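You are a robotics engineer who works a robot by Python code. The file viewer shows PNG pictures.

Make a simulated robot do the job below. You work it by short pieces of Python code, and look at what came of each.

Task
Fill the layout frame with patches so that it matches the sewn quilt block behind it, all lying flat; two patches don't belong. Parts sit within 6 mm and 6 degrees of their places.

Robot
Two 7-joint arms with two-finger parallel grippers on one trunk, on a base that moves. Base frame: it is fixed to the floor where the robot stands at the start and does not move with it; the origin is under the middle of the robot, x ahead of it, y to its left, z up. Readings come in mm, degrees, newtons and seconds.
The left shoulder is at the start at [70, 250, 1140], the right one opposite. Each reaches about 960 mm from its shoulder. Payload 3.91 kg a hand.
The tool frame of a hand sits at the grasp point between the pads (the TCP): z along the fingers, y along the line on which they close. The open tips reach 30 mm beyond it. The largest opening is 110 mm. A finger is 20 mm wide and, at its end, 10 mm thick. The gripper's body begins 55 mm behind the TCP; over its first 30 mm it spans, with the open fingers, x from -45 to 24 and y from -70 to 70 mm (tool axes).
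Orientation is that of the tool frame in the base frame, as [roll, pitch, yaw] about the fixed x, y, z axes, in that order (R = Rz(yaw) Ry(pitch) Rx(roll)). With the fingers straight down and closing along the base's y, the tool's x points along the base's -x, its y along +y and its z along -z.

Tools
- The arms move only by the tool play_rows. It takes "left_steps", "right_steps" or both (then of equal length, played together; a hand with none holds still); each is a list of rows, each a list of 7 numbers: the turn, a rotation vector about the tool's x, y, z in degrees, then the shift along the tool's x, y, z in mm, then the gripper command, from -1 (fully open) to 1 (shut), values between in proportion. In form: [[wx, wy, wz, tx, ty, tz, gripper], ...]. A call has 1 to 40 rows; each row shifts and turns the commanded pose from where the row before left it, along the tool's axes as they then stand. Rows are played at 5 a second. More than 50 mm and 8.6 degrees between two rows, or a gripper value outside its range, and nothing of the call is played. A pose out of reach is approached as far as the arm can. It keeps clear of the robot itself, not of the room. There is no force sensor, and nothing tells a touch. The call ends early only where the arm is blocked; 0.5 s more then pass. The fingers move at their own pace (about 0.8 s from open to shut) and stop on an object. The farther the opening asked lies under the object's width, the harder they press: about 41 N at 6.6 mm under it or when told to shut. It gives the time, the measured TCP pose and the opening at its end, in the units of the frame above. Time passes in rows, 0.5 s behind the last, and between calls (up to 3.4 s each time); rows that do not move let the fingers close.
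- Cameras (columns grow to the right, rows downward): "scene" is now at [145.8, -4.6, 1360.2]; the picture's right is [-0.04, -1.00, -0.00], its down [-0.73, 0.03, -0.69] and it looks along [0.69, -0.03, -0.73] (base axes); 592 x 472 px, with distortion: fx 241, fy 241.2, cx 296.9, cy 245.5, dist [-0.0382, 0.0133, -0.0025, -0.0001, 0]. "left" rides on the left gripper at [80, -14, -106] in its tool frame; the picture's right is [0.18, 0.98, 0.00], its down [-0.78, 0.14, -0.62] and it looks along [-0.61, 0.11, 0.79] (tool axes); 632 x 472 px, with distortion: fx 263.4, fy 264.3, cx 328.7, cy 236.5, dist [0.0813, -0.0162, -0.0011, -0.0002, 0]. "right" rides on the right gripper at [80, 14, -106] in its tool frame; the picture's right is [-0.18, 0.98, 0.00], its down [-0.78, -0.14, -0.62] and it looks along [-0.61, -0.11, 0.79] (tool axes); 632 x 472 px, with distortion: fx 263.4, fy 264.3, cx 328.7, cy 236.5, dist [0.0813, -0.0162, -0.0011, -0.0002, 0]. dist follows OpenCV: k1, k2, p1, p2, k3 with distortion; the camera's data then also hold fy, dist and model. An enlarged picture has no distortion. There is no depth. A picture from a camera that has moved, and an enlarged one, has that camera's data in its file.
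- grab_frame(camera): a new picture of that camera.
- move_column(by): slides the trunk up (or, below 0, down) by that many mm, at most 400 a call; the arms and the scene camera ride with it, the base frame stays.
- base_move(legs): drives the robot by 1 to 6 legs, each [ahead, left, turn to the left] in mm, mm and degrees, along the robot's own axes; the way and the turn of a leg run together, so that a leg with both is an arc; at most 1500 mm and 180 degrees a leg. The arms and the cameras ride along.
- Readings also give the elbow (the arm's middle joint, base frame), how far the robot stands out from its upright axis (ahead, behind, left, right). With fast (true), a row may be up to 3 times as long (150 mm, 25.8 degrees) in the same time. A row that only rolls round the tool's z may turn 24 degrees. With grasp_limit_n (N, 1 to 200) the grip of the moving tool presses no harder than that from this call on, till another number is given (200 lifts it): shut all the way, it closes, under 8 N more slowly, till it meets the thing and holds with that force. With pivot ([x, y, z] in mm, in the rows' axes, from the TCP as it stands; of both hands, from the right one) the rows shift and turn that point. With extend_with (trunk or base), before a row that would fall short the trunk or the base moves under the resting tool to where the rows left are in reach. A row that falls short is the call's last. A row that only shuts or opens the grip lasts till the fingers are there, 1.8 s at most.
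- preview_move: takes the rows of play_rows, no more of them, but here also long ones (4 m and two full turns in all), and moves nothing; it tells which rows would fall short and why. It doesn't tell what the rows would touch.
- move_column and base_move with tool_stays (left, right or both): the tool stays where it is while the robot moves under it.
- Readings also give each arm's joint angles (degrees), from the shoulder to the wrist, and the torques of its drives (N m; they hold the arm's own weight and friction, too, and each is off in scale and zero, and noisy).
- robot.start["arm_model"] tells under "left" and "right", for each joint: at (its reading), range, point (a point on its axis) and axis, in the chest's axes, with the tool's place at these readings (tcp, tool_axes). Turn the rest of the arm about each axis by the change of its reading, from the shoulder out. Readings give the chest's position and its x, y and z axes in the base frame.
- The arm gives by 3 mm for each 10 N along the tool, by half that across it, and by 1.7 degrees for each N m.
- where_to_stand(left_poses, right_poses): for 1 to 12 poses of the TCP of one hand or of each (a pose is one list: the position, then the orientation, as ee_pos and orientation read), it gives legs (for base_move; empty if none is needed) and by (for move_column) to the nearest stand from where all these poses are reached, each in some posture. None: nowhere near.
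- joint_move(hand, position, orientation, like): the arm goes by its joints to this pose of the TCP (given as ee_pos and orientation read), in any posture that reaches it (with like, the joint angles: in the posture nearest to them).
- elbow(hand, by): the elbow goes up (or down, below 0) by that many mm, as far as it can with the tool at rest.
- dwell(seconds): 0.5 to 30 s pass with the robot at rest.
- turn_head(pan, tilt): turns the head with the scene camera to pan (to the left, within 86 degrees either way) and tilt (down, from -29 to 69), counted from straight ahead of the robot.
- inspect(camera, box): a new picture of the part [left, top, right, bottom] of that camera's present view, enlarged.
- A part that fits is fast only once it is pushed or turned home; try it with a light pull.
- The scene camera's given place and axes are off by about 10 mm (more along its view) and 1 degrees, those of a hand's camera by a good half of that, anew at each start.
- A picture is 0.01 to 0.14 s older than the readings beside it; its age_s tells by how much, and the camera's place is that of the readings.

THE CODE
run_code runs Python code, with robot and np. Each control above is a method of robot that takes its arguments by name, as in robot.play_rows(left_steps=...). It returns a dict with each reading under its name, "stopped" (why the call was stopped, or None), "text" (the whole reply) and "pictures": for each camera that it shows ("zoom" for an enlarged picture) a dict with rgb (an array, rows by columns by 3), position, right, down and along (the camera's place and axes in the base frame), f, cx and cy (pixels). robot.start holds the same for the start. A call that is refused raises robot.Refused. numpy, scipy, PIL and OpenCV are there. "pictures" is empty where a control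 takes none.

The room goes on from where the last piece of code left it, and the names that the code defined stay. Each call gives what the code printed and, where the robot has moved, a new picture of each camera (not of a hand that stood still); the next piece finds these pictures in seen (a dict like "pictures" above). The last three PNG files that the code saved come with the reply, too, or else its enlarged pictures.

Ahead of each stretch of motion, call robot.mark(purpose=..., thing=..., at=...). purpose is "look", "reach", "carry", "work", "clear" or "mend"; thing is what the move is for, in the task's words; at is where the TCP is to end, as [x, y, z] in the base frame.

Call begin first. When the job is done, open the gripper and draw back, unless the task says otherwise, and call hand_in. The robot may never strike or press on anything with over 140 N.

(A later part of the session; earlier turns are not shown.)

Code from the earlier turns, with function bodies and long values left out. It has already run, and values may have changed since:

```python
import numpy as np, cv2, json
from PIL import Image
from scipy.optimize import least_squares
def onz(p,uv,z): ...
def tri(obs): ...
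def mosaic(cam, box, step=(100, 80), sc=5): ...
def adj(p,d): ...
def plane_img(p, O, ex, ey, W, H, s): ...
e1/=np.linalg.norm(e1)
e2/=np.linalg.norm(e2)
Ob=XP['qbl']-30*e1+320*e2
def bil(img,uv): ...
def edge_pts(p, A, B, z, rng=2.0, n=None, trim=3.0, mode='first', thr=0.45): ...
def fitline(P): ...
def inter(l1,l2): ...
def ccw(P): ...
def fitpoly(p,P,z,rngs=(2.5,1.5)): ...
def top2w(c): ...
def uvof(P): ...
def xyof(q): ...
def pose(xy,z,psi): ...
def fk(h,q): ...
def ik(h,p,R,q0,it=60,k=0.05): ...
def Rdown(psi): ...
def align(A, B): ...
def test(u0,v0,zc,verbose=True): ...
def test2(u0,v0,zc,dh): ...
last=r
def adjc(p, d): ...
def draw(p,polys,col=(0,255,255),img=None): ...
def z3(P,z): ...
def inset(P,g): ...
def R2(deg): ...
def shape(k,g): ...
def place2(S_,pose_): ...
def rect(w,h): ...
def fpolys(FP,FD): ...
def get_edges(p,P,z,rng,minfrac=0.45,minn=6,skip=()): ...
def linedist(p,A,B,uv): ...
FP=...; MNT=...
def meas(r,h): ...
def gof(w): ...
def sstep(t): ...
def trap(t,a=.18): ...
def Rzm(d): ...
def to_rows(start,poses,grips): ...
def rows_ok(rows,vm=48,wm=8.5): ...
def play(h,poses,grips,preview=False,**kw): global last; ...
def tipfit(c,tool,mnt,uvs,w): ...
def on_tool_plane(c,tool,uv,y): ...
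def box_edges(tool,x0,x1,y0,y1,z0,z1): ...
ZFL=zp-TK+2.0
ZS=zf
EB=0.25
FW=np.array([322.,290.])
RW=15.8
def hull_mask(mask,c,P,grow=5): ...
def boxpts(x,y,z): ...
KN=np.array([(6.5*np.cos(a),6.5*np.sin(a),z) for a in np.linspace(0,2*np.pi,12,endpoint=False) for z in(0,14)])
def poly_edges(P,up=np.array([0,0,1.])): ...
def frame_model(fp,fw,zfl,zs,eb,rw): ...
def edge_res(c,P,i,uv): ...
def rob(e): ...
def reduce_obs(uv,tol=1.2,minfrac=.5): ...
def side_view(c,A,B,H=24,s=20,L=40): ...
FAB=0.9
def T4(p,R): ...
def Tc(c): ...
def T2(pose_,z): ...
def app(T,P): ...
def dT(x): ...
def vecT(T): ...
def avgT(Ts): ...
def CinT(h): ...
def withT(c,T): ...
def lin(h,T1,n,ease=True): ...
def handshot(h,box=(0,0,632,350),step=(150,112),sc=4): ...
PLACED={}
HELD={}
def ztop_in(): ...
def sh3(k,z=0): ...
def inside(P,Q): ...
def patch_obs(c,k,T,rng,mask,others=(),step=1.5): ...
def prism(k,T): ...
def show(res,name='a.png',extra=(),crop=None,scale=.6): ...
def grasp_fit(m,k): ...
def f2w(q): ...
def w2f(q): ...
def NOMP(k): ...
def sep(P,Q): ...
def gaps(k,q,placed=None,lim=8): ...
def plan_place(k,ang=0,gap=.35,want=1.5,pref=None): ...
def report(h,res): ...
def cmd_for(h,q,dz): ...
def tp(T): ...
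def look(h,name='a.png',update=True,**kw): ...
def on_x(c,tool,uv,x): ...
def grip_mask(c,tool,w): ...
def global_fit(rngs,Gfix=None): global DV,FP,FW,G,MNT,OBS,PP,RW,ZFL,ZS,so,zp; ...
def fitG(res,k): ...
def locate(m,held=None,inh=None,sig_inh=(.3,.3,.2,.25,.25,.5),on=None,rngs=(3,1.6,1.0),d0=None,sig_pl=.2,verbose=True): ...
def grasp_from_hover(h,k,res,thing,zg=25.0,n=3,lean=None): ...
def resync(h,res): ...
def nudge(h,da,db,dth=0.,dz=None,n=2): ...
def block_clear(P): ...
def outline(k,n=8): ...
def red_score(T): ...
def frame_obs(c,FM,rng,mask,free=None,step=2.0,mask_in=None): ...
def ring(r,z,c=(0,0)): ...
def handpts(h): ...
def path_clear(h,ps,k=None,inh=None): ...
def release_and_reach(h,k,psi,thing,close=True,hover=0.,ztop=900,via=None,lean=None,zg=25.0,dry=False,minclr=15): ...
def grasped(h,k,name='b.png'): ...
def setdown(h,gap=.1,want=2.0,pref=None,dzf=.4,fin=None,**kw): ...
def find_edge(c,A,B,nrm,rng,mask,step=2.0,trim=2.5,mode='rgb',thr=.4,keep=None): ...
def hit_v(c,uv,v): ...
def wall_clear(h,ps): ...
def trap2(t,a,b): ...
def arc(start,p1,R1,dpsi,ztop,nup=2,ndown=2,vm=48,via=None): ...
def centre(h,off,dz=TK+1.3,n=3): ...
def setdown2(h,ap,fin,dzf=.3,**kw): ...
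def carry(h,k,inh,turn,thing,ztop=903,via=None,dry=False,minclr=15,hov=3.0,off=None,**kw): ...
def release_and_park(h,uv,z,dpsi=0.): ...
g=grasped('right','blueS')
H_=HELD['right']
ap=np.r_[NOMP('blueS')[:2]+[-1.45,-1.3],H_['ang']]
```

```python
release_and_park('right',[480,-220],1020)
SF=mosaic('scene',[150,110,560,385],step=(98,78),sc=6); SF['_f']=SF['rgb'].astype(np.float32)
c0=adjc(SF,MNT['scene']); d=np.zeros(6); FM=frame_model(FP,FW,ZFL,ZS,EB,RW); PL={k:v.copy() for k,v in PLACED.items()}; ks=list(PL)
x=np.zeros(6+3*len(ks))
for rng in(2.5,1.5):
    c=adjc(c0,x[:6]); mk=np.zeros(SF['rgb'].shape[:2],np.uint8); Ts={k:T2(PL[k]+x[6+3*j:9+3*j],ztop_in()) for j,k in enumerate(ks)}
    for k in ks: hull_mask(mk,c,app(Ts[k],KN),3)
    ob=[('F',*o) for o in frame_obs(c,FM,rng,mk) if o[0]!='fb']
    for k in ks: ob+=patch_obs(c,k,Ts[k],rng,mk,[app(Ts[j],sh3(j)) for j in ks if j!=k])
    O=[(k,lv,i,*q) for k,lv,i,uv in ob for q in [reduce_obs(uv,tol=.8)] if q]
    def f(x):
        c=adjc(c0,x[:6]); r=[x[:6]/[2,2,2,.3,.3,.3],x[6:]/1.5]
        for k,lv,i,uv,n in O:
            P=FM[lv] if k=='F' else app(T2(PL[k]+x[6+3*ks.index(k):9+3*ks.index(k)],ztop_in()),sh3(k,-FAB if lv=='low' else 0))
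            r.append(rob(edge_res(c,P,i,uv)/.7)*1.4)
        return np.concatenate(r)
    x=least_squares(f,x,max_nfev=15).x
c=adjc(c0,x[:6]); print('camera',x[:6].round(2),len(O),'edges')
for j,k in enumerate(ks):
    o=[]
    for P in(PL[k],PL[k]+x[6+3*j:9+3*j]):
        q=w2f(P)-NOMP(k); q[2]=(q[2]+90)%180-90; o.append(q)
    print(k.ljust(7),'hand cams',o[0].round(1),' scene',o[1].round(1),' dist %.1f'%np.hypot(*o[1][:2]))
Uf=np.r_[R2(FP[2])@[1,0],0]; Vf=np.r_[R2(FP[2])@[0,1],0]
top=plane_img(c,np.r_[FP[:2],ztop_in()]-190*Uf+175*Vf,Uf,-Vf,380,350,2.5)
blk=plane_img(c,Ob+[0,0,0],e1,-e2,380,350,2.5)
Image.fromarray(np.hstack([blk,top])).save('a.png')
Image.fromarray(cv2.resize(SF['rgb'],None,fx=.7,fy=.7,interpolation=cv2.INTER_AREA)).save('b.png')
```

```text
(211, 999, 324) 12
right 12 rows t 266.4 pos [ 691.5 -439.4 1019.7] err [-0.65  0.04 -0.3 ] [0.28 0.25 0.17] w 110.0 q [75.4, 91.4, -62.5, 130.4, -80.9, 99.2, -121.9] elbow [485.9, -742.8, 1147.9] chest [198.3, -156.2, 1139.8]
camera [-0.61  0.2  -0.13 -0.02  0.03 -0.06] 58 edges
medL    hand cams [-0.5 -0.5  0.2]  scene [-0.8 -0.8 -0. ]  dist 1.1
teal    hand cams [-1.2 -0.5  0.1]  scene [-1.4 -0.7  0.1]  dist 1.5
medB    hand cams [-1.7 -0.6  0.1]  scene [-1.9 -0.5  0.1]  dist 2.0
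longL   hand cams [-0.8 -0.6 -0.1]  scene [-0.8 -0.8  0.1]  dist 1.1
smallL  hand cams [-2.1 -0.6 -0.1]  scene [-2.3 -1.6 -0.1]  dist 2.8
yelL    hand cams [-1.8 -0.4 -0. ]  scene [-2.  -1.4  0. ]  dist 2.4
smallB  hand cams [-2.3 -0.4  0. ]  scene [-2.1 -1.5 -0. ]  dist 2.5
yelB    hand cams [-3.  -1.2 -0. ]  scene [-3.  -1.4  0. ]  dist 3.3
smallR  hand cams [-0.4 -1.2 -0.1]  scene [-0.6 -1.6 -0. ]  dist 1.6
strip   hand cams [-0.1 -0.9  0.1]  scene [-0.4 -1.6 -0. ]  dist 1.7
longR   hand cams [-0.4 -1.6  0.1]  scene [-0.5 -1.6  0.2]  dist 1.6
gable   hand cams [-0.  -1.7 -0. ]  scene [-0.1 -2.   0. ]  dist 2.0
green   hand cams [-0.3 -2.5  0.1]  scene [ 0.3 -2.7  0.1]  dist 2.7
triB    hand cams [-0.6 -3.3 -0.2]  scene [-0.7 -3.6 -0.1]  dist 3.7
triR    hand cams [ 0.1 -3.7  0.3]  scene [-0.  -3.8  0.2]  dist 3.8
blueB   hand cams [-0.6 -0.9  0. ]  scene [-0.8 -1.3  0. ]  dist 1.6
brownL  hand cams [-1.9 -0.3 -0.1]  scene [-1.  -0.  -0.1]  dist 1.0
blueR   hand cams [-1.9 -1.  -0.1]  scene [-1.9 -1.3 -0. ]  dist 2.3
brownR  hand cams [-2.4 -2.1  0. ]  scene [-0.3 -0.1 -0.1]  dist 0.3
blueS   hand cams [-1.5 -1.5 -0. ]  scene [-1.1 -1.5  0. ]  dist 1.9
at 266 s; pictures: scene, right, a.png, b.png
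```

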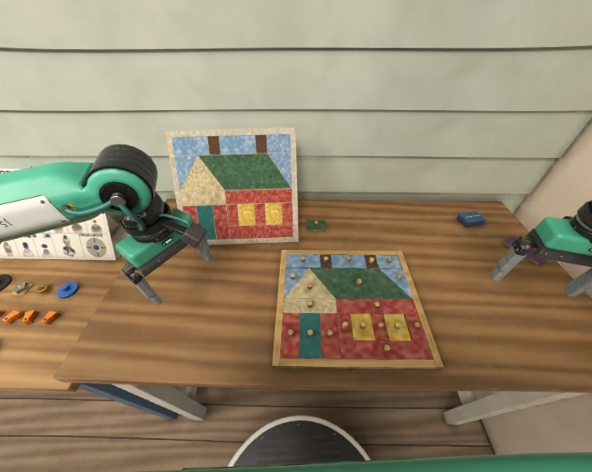

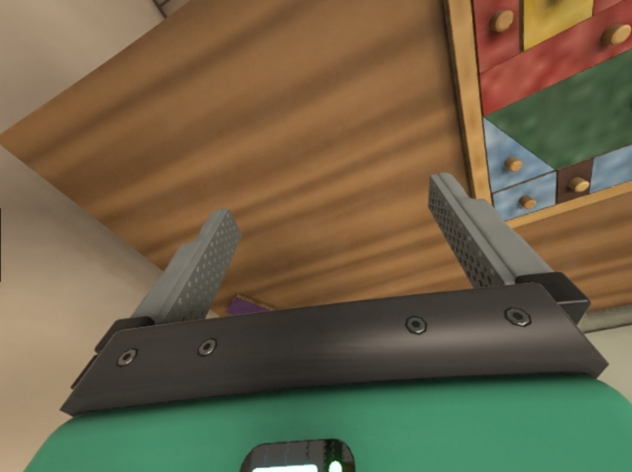

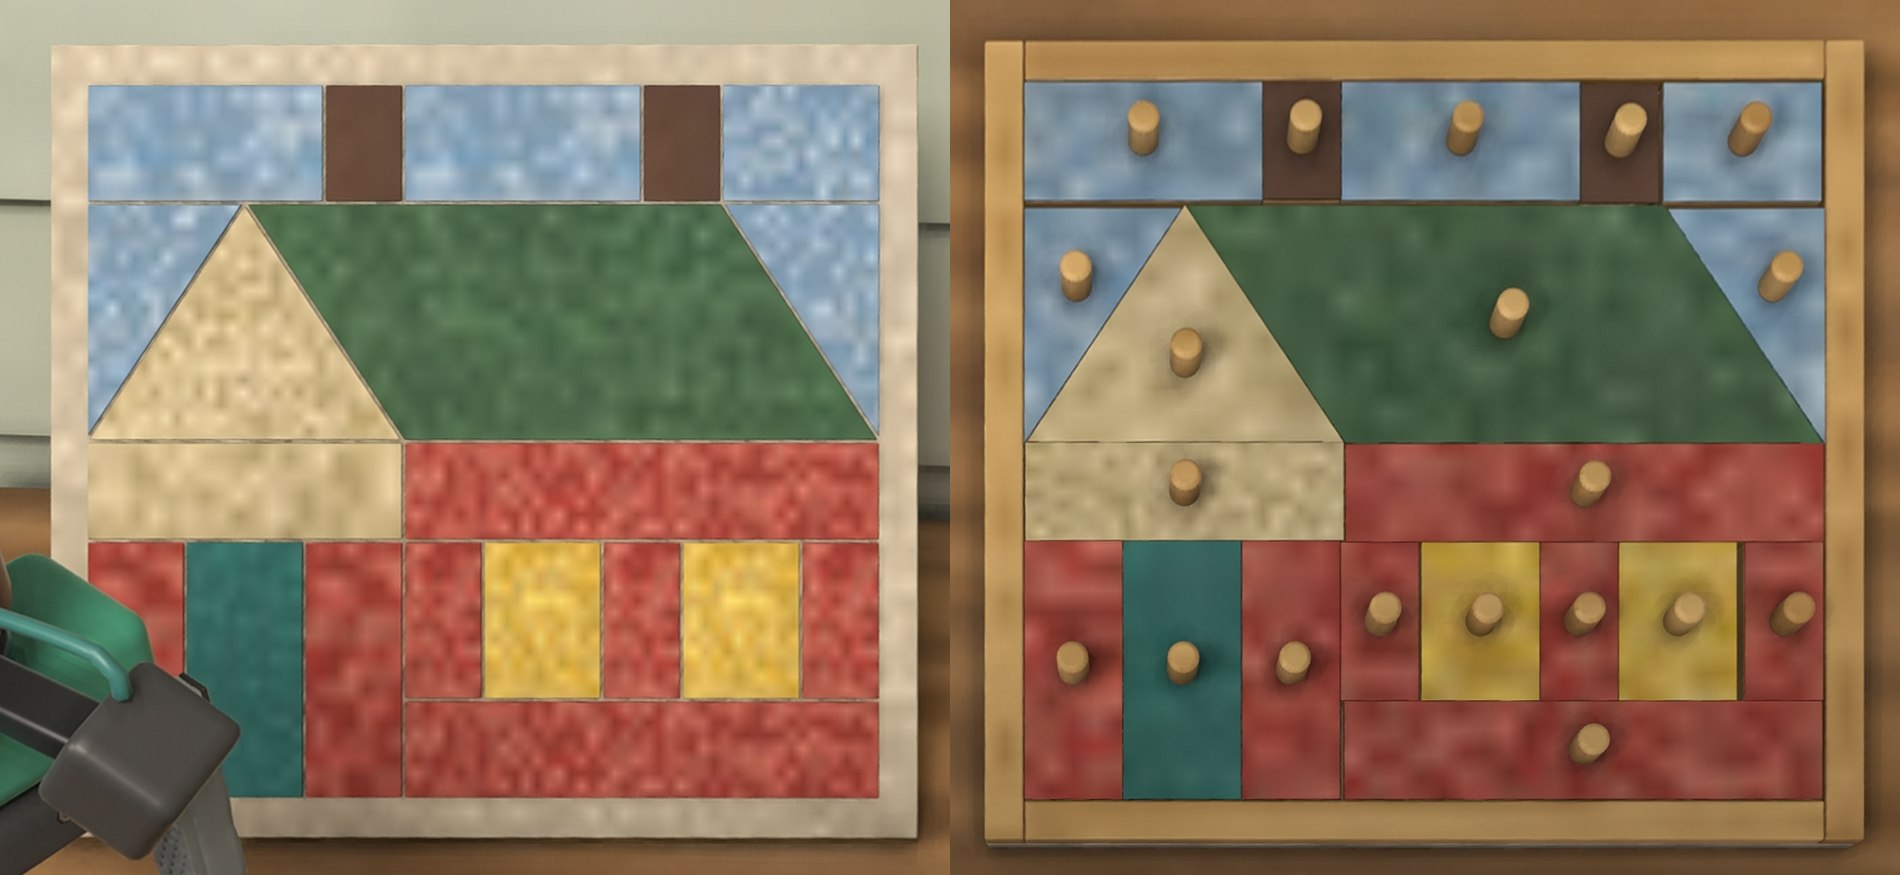

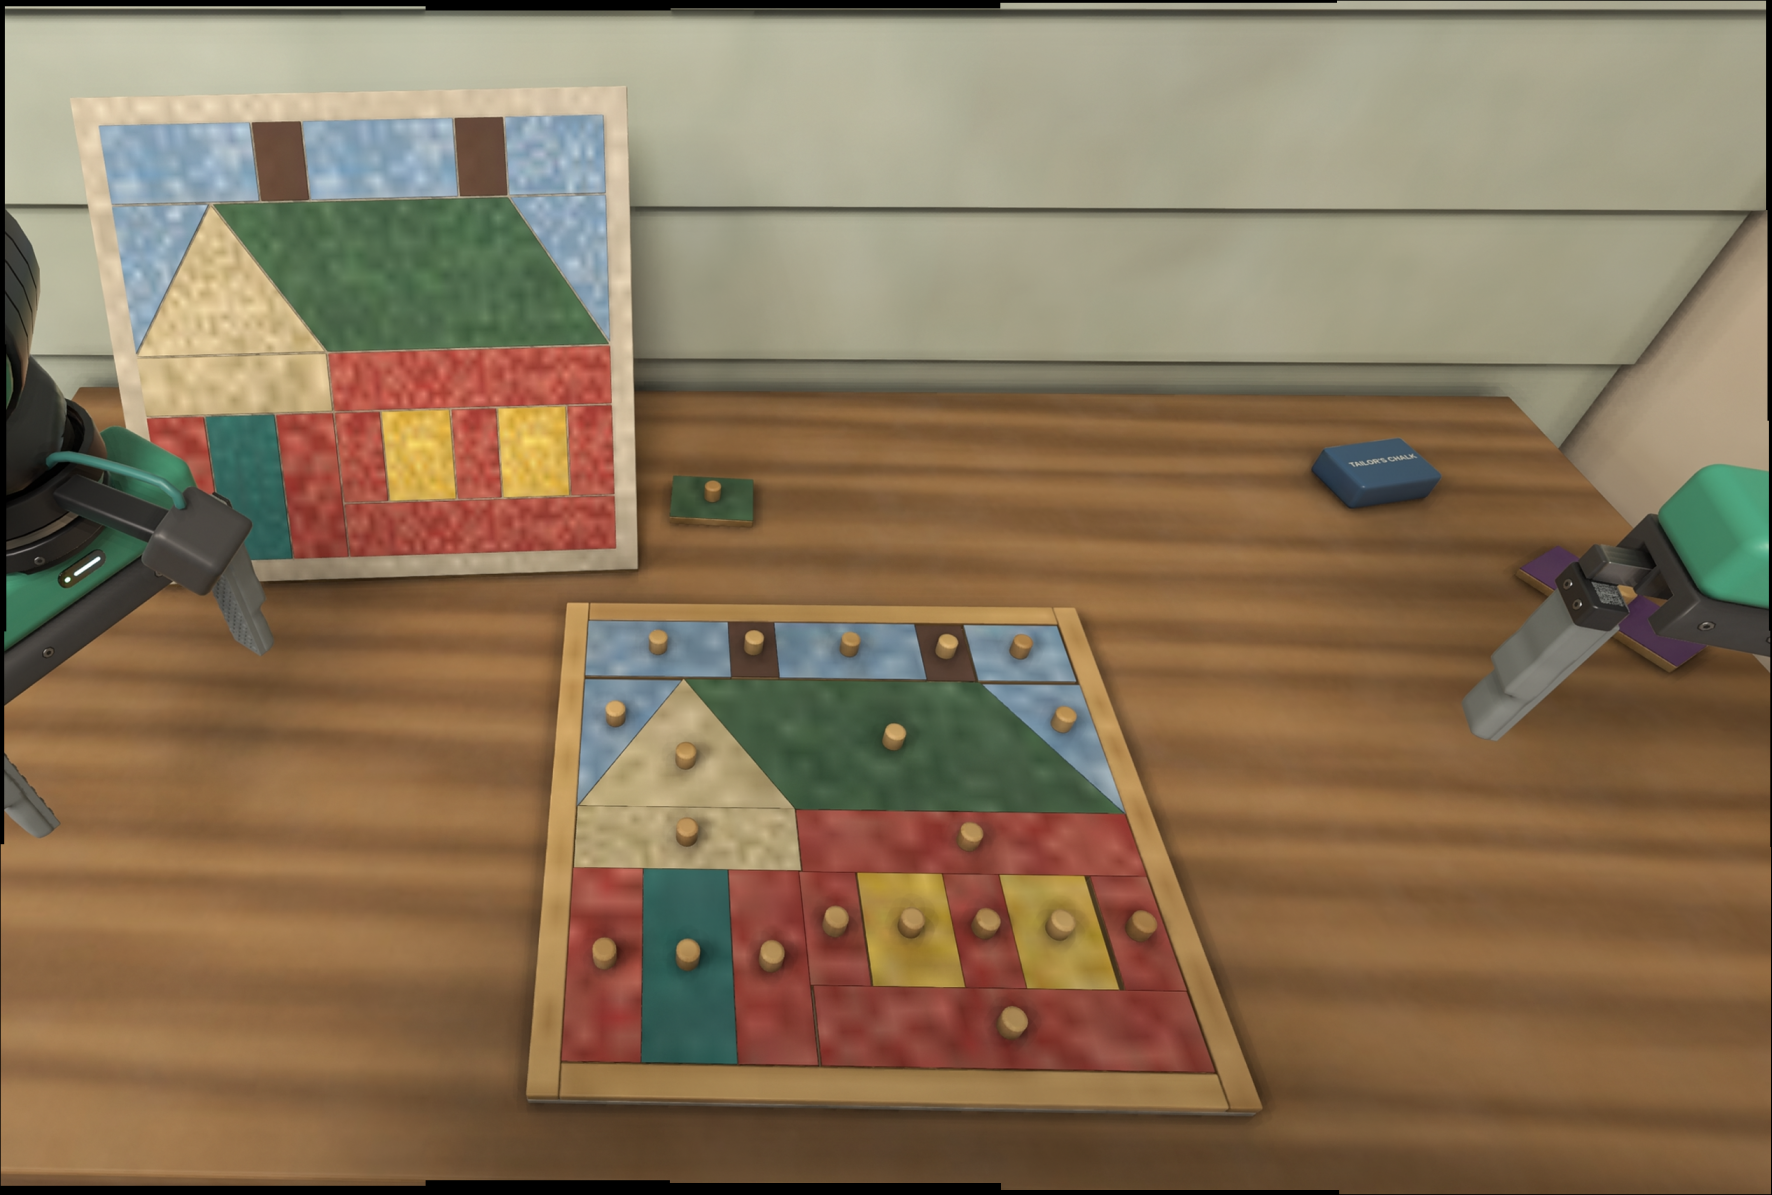

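```python
z=robot.inspect(camera='right',box=[470,110,632,235])['pictures']['zoom']
Image.fromarray(cv2.resize(cv2.convertScaleAbs(z['rgb'],alpha=1.3),None,fx=2,fy=2,interpolation=cv2.INTER_CUBIC)).save('a.png')
print(last['left_grip_width'],last['right_grip_width'],last['left_ee_pos'],last['right_ee_pos'])
```

```text
110.2 110.0 [528.6, 192.2, 999.5] [691.5, -439.4, 1019.7]
at 266 s; pictures: a.png
```

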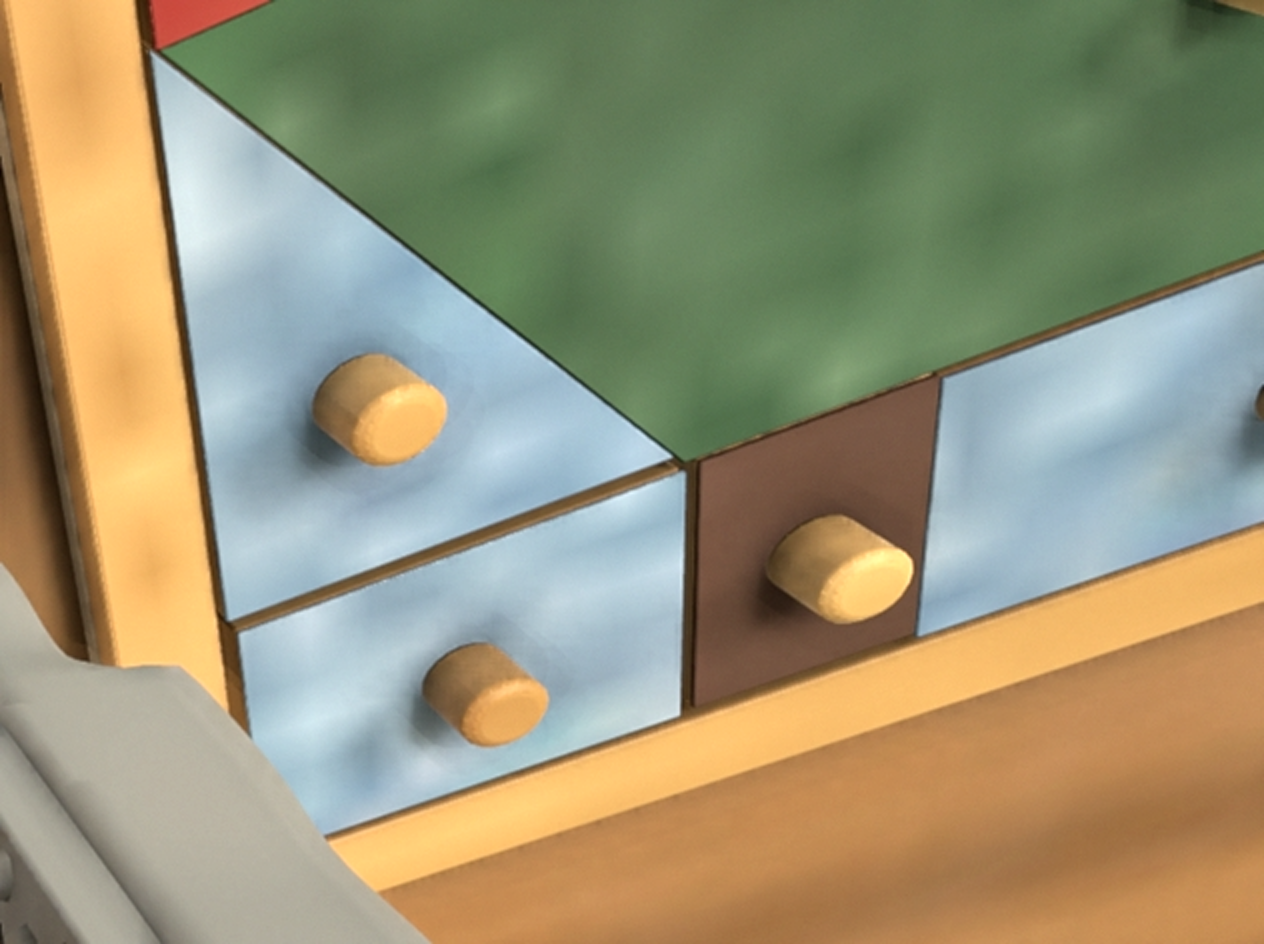

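Request:
hand_in()

```text
Handed in.
```

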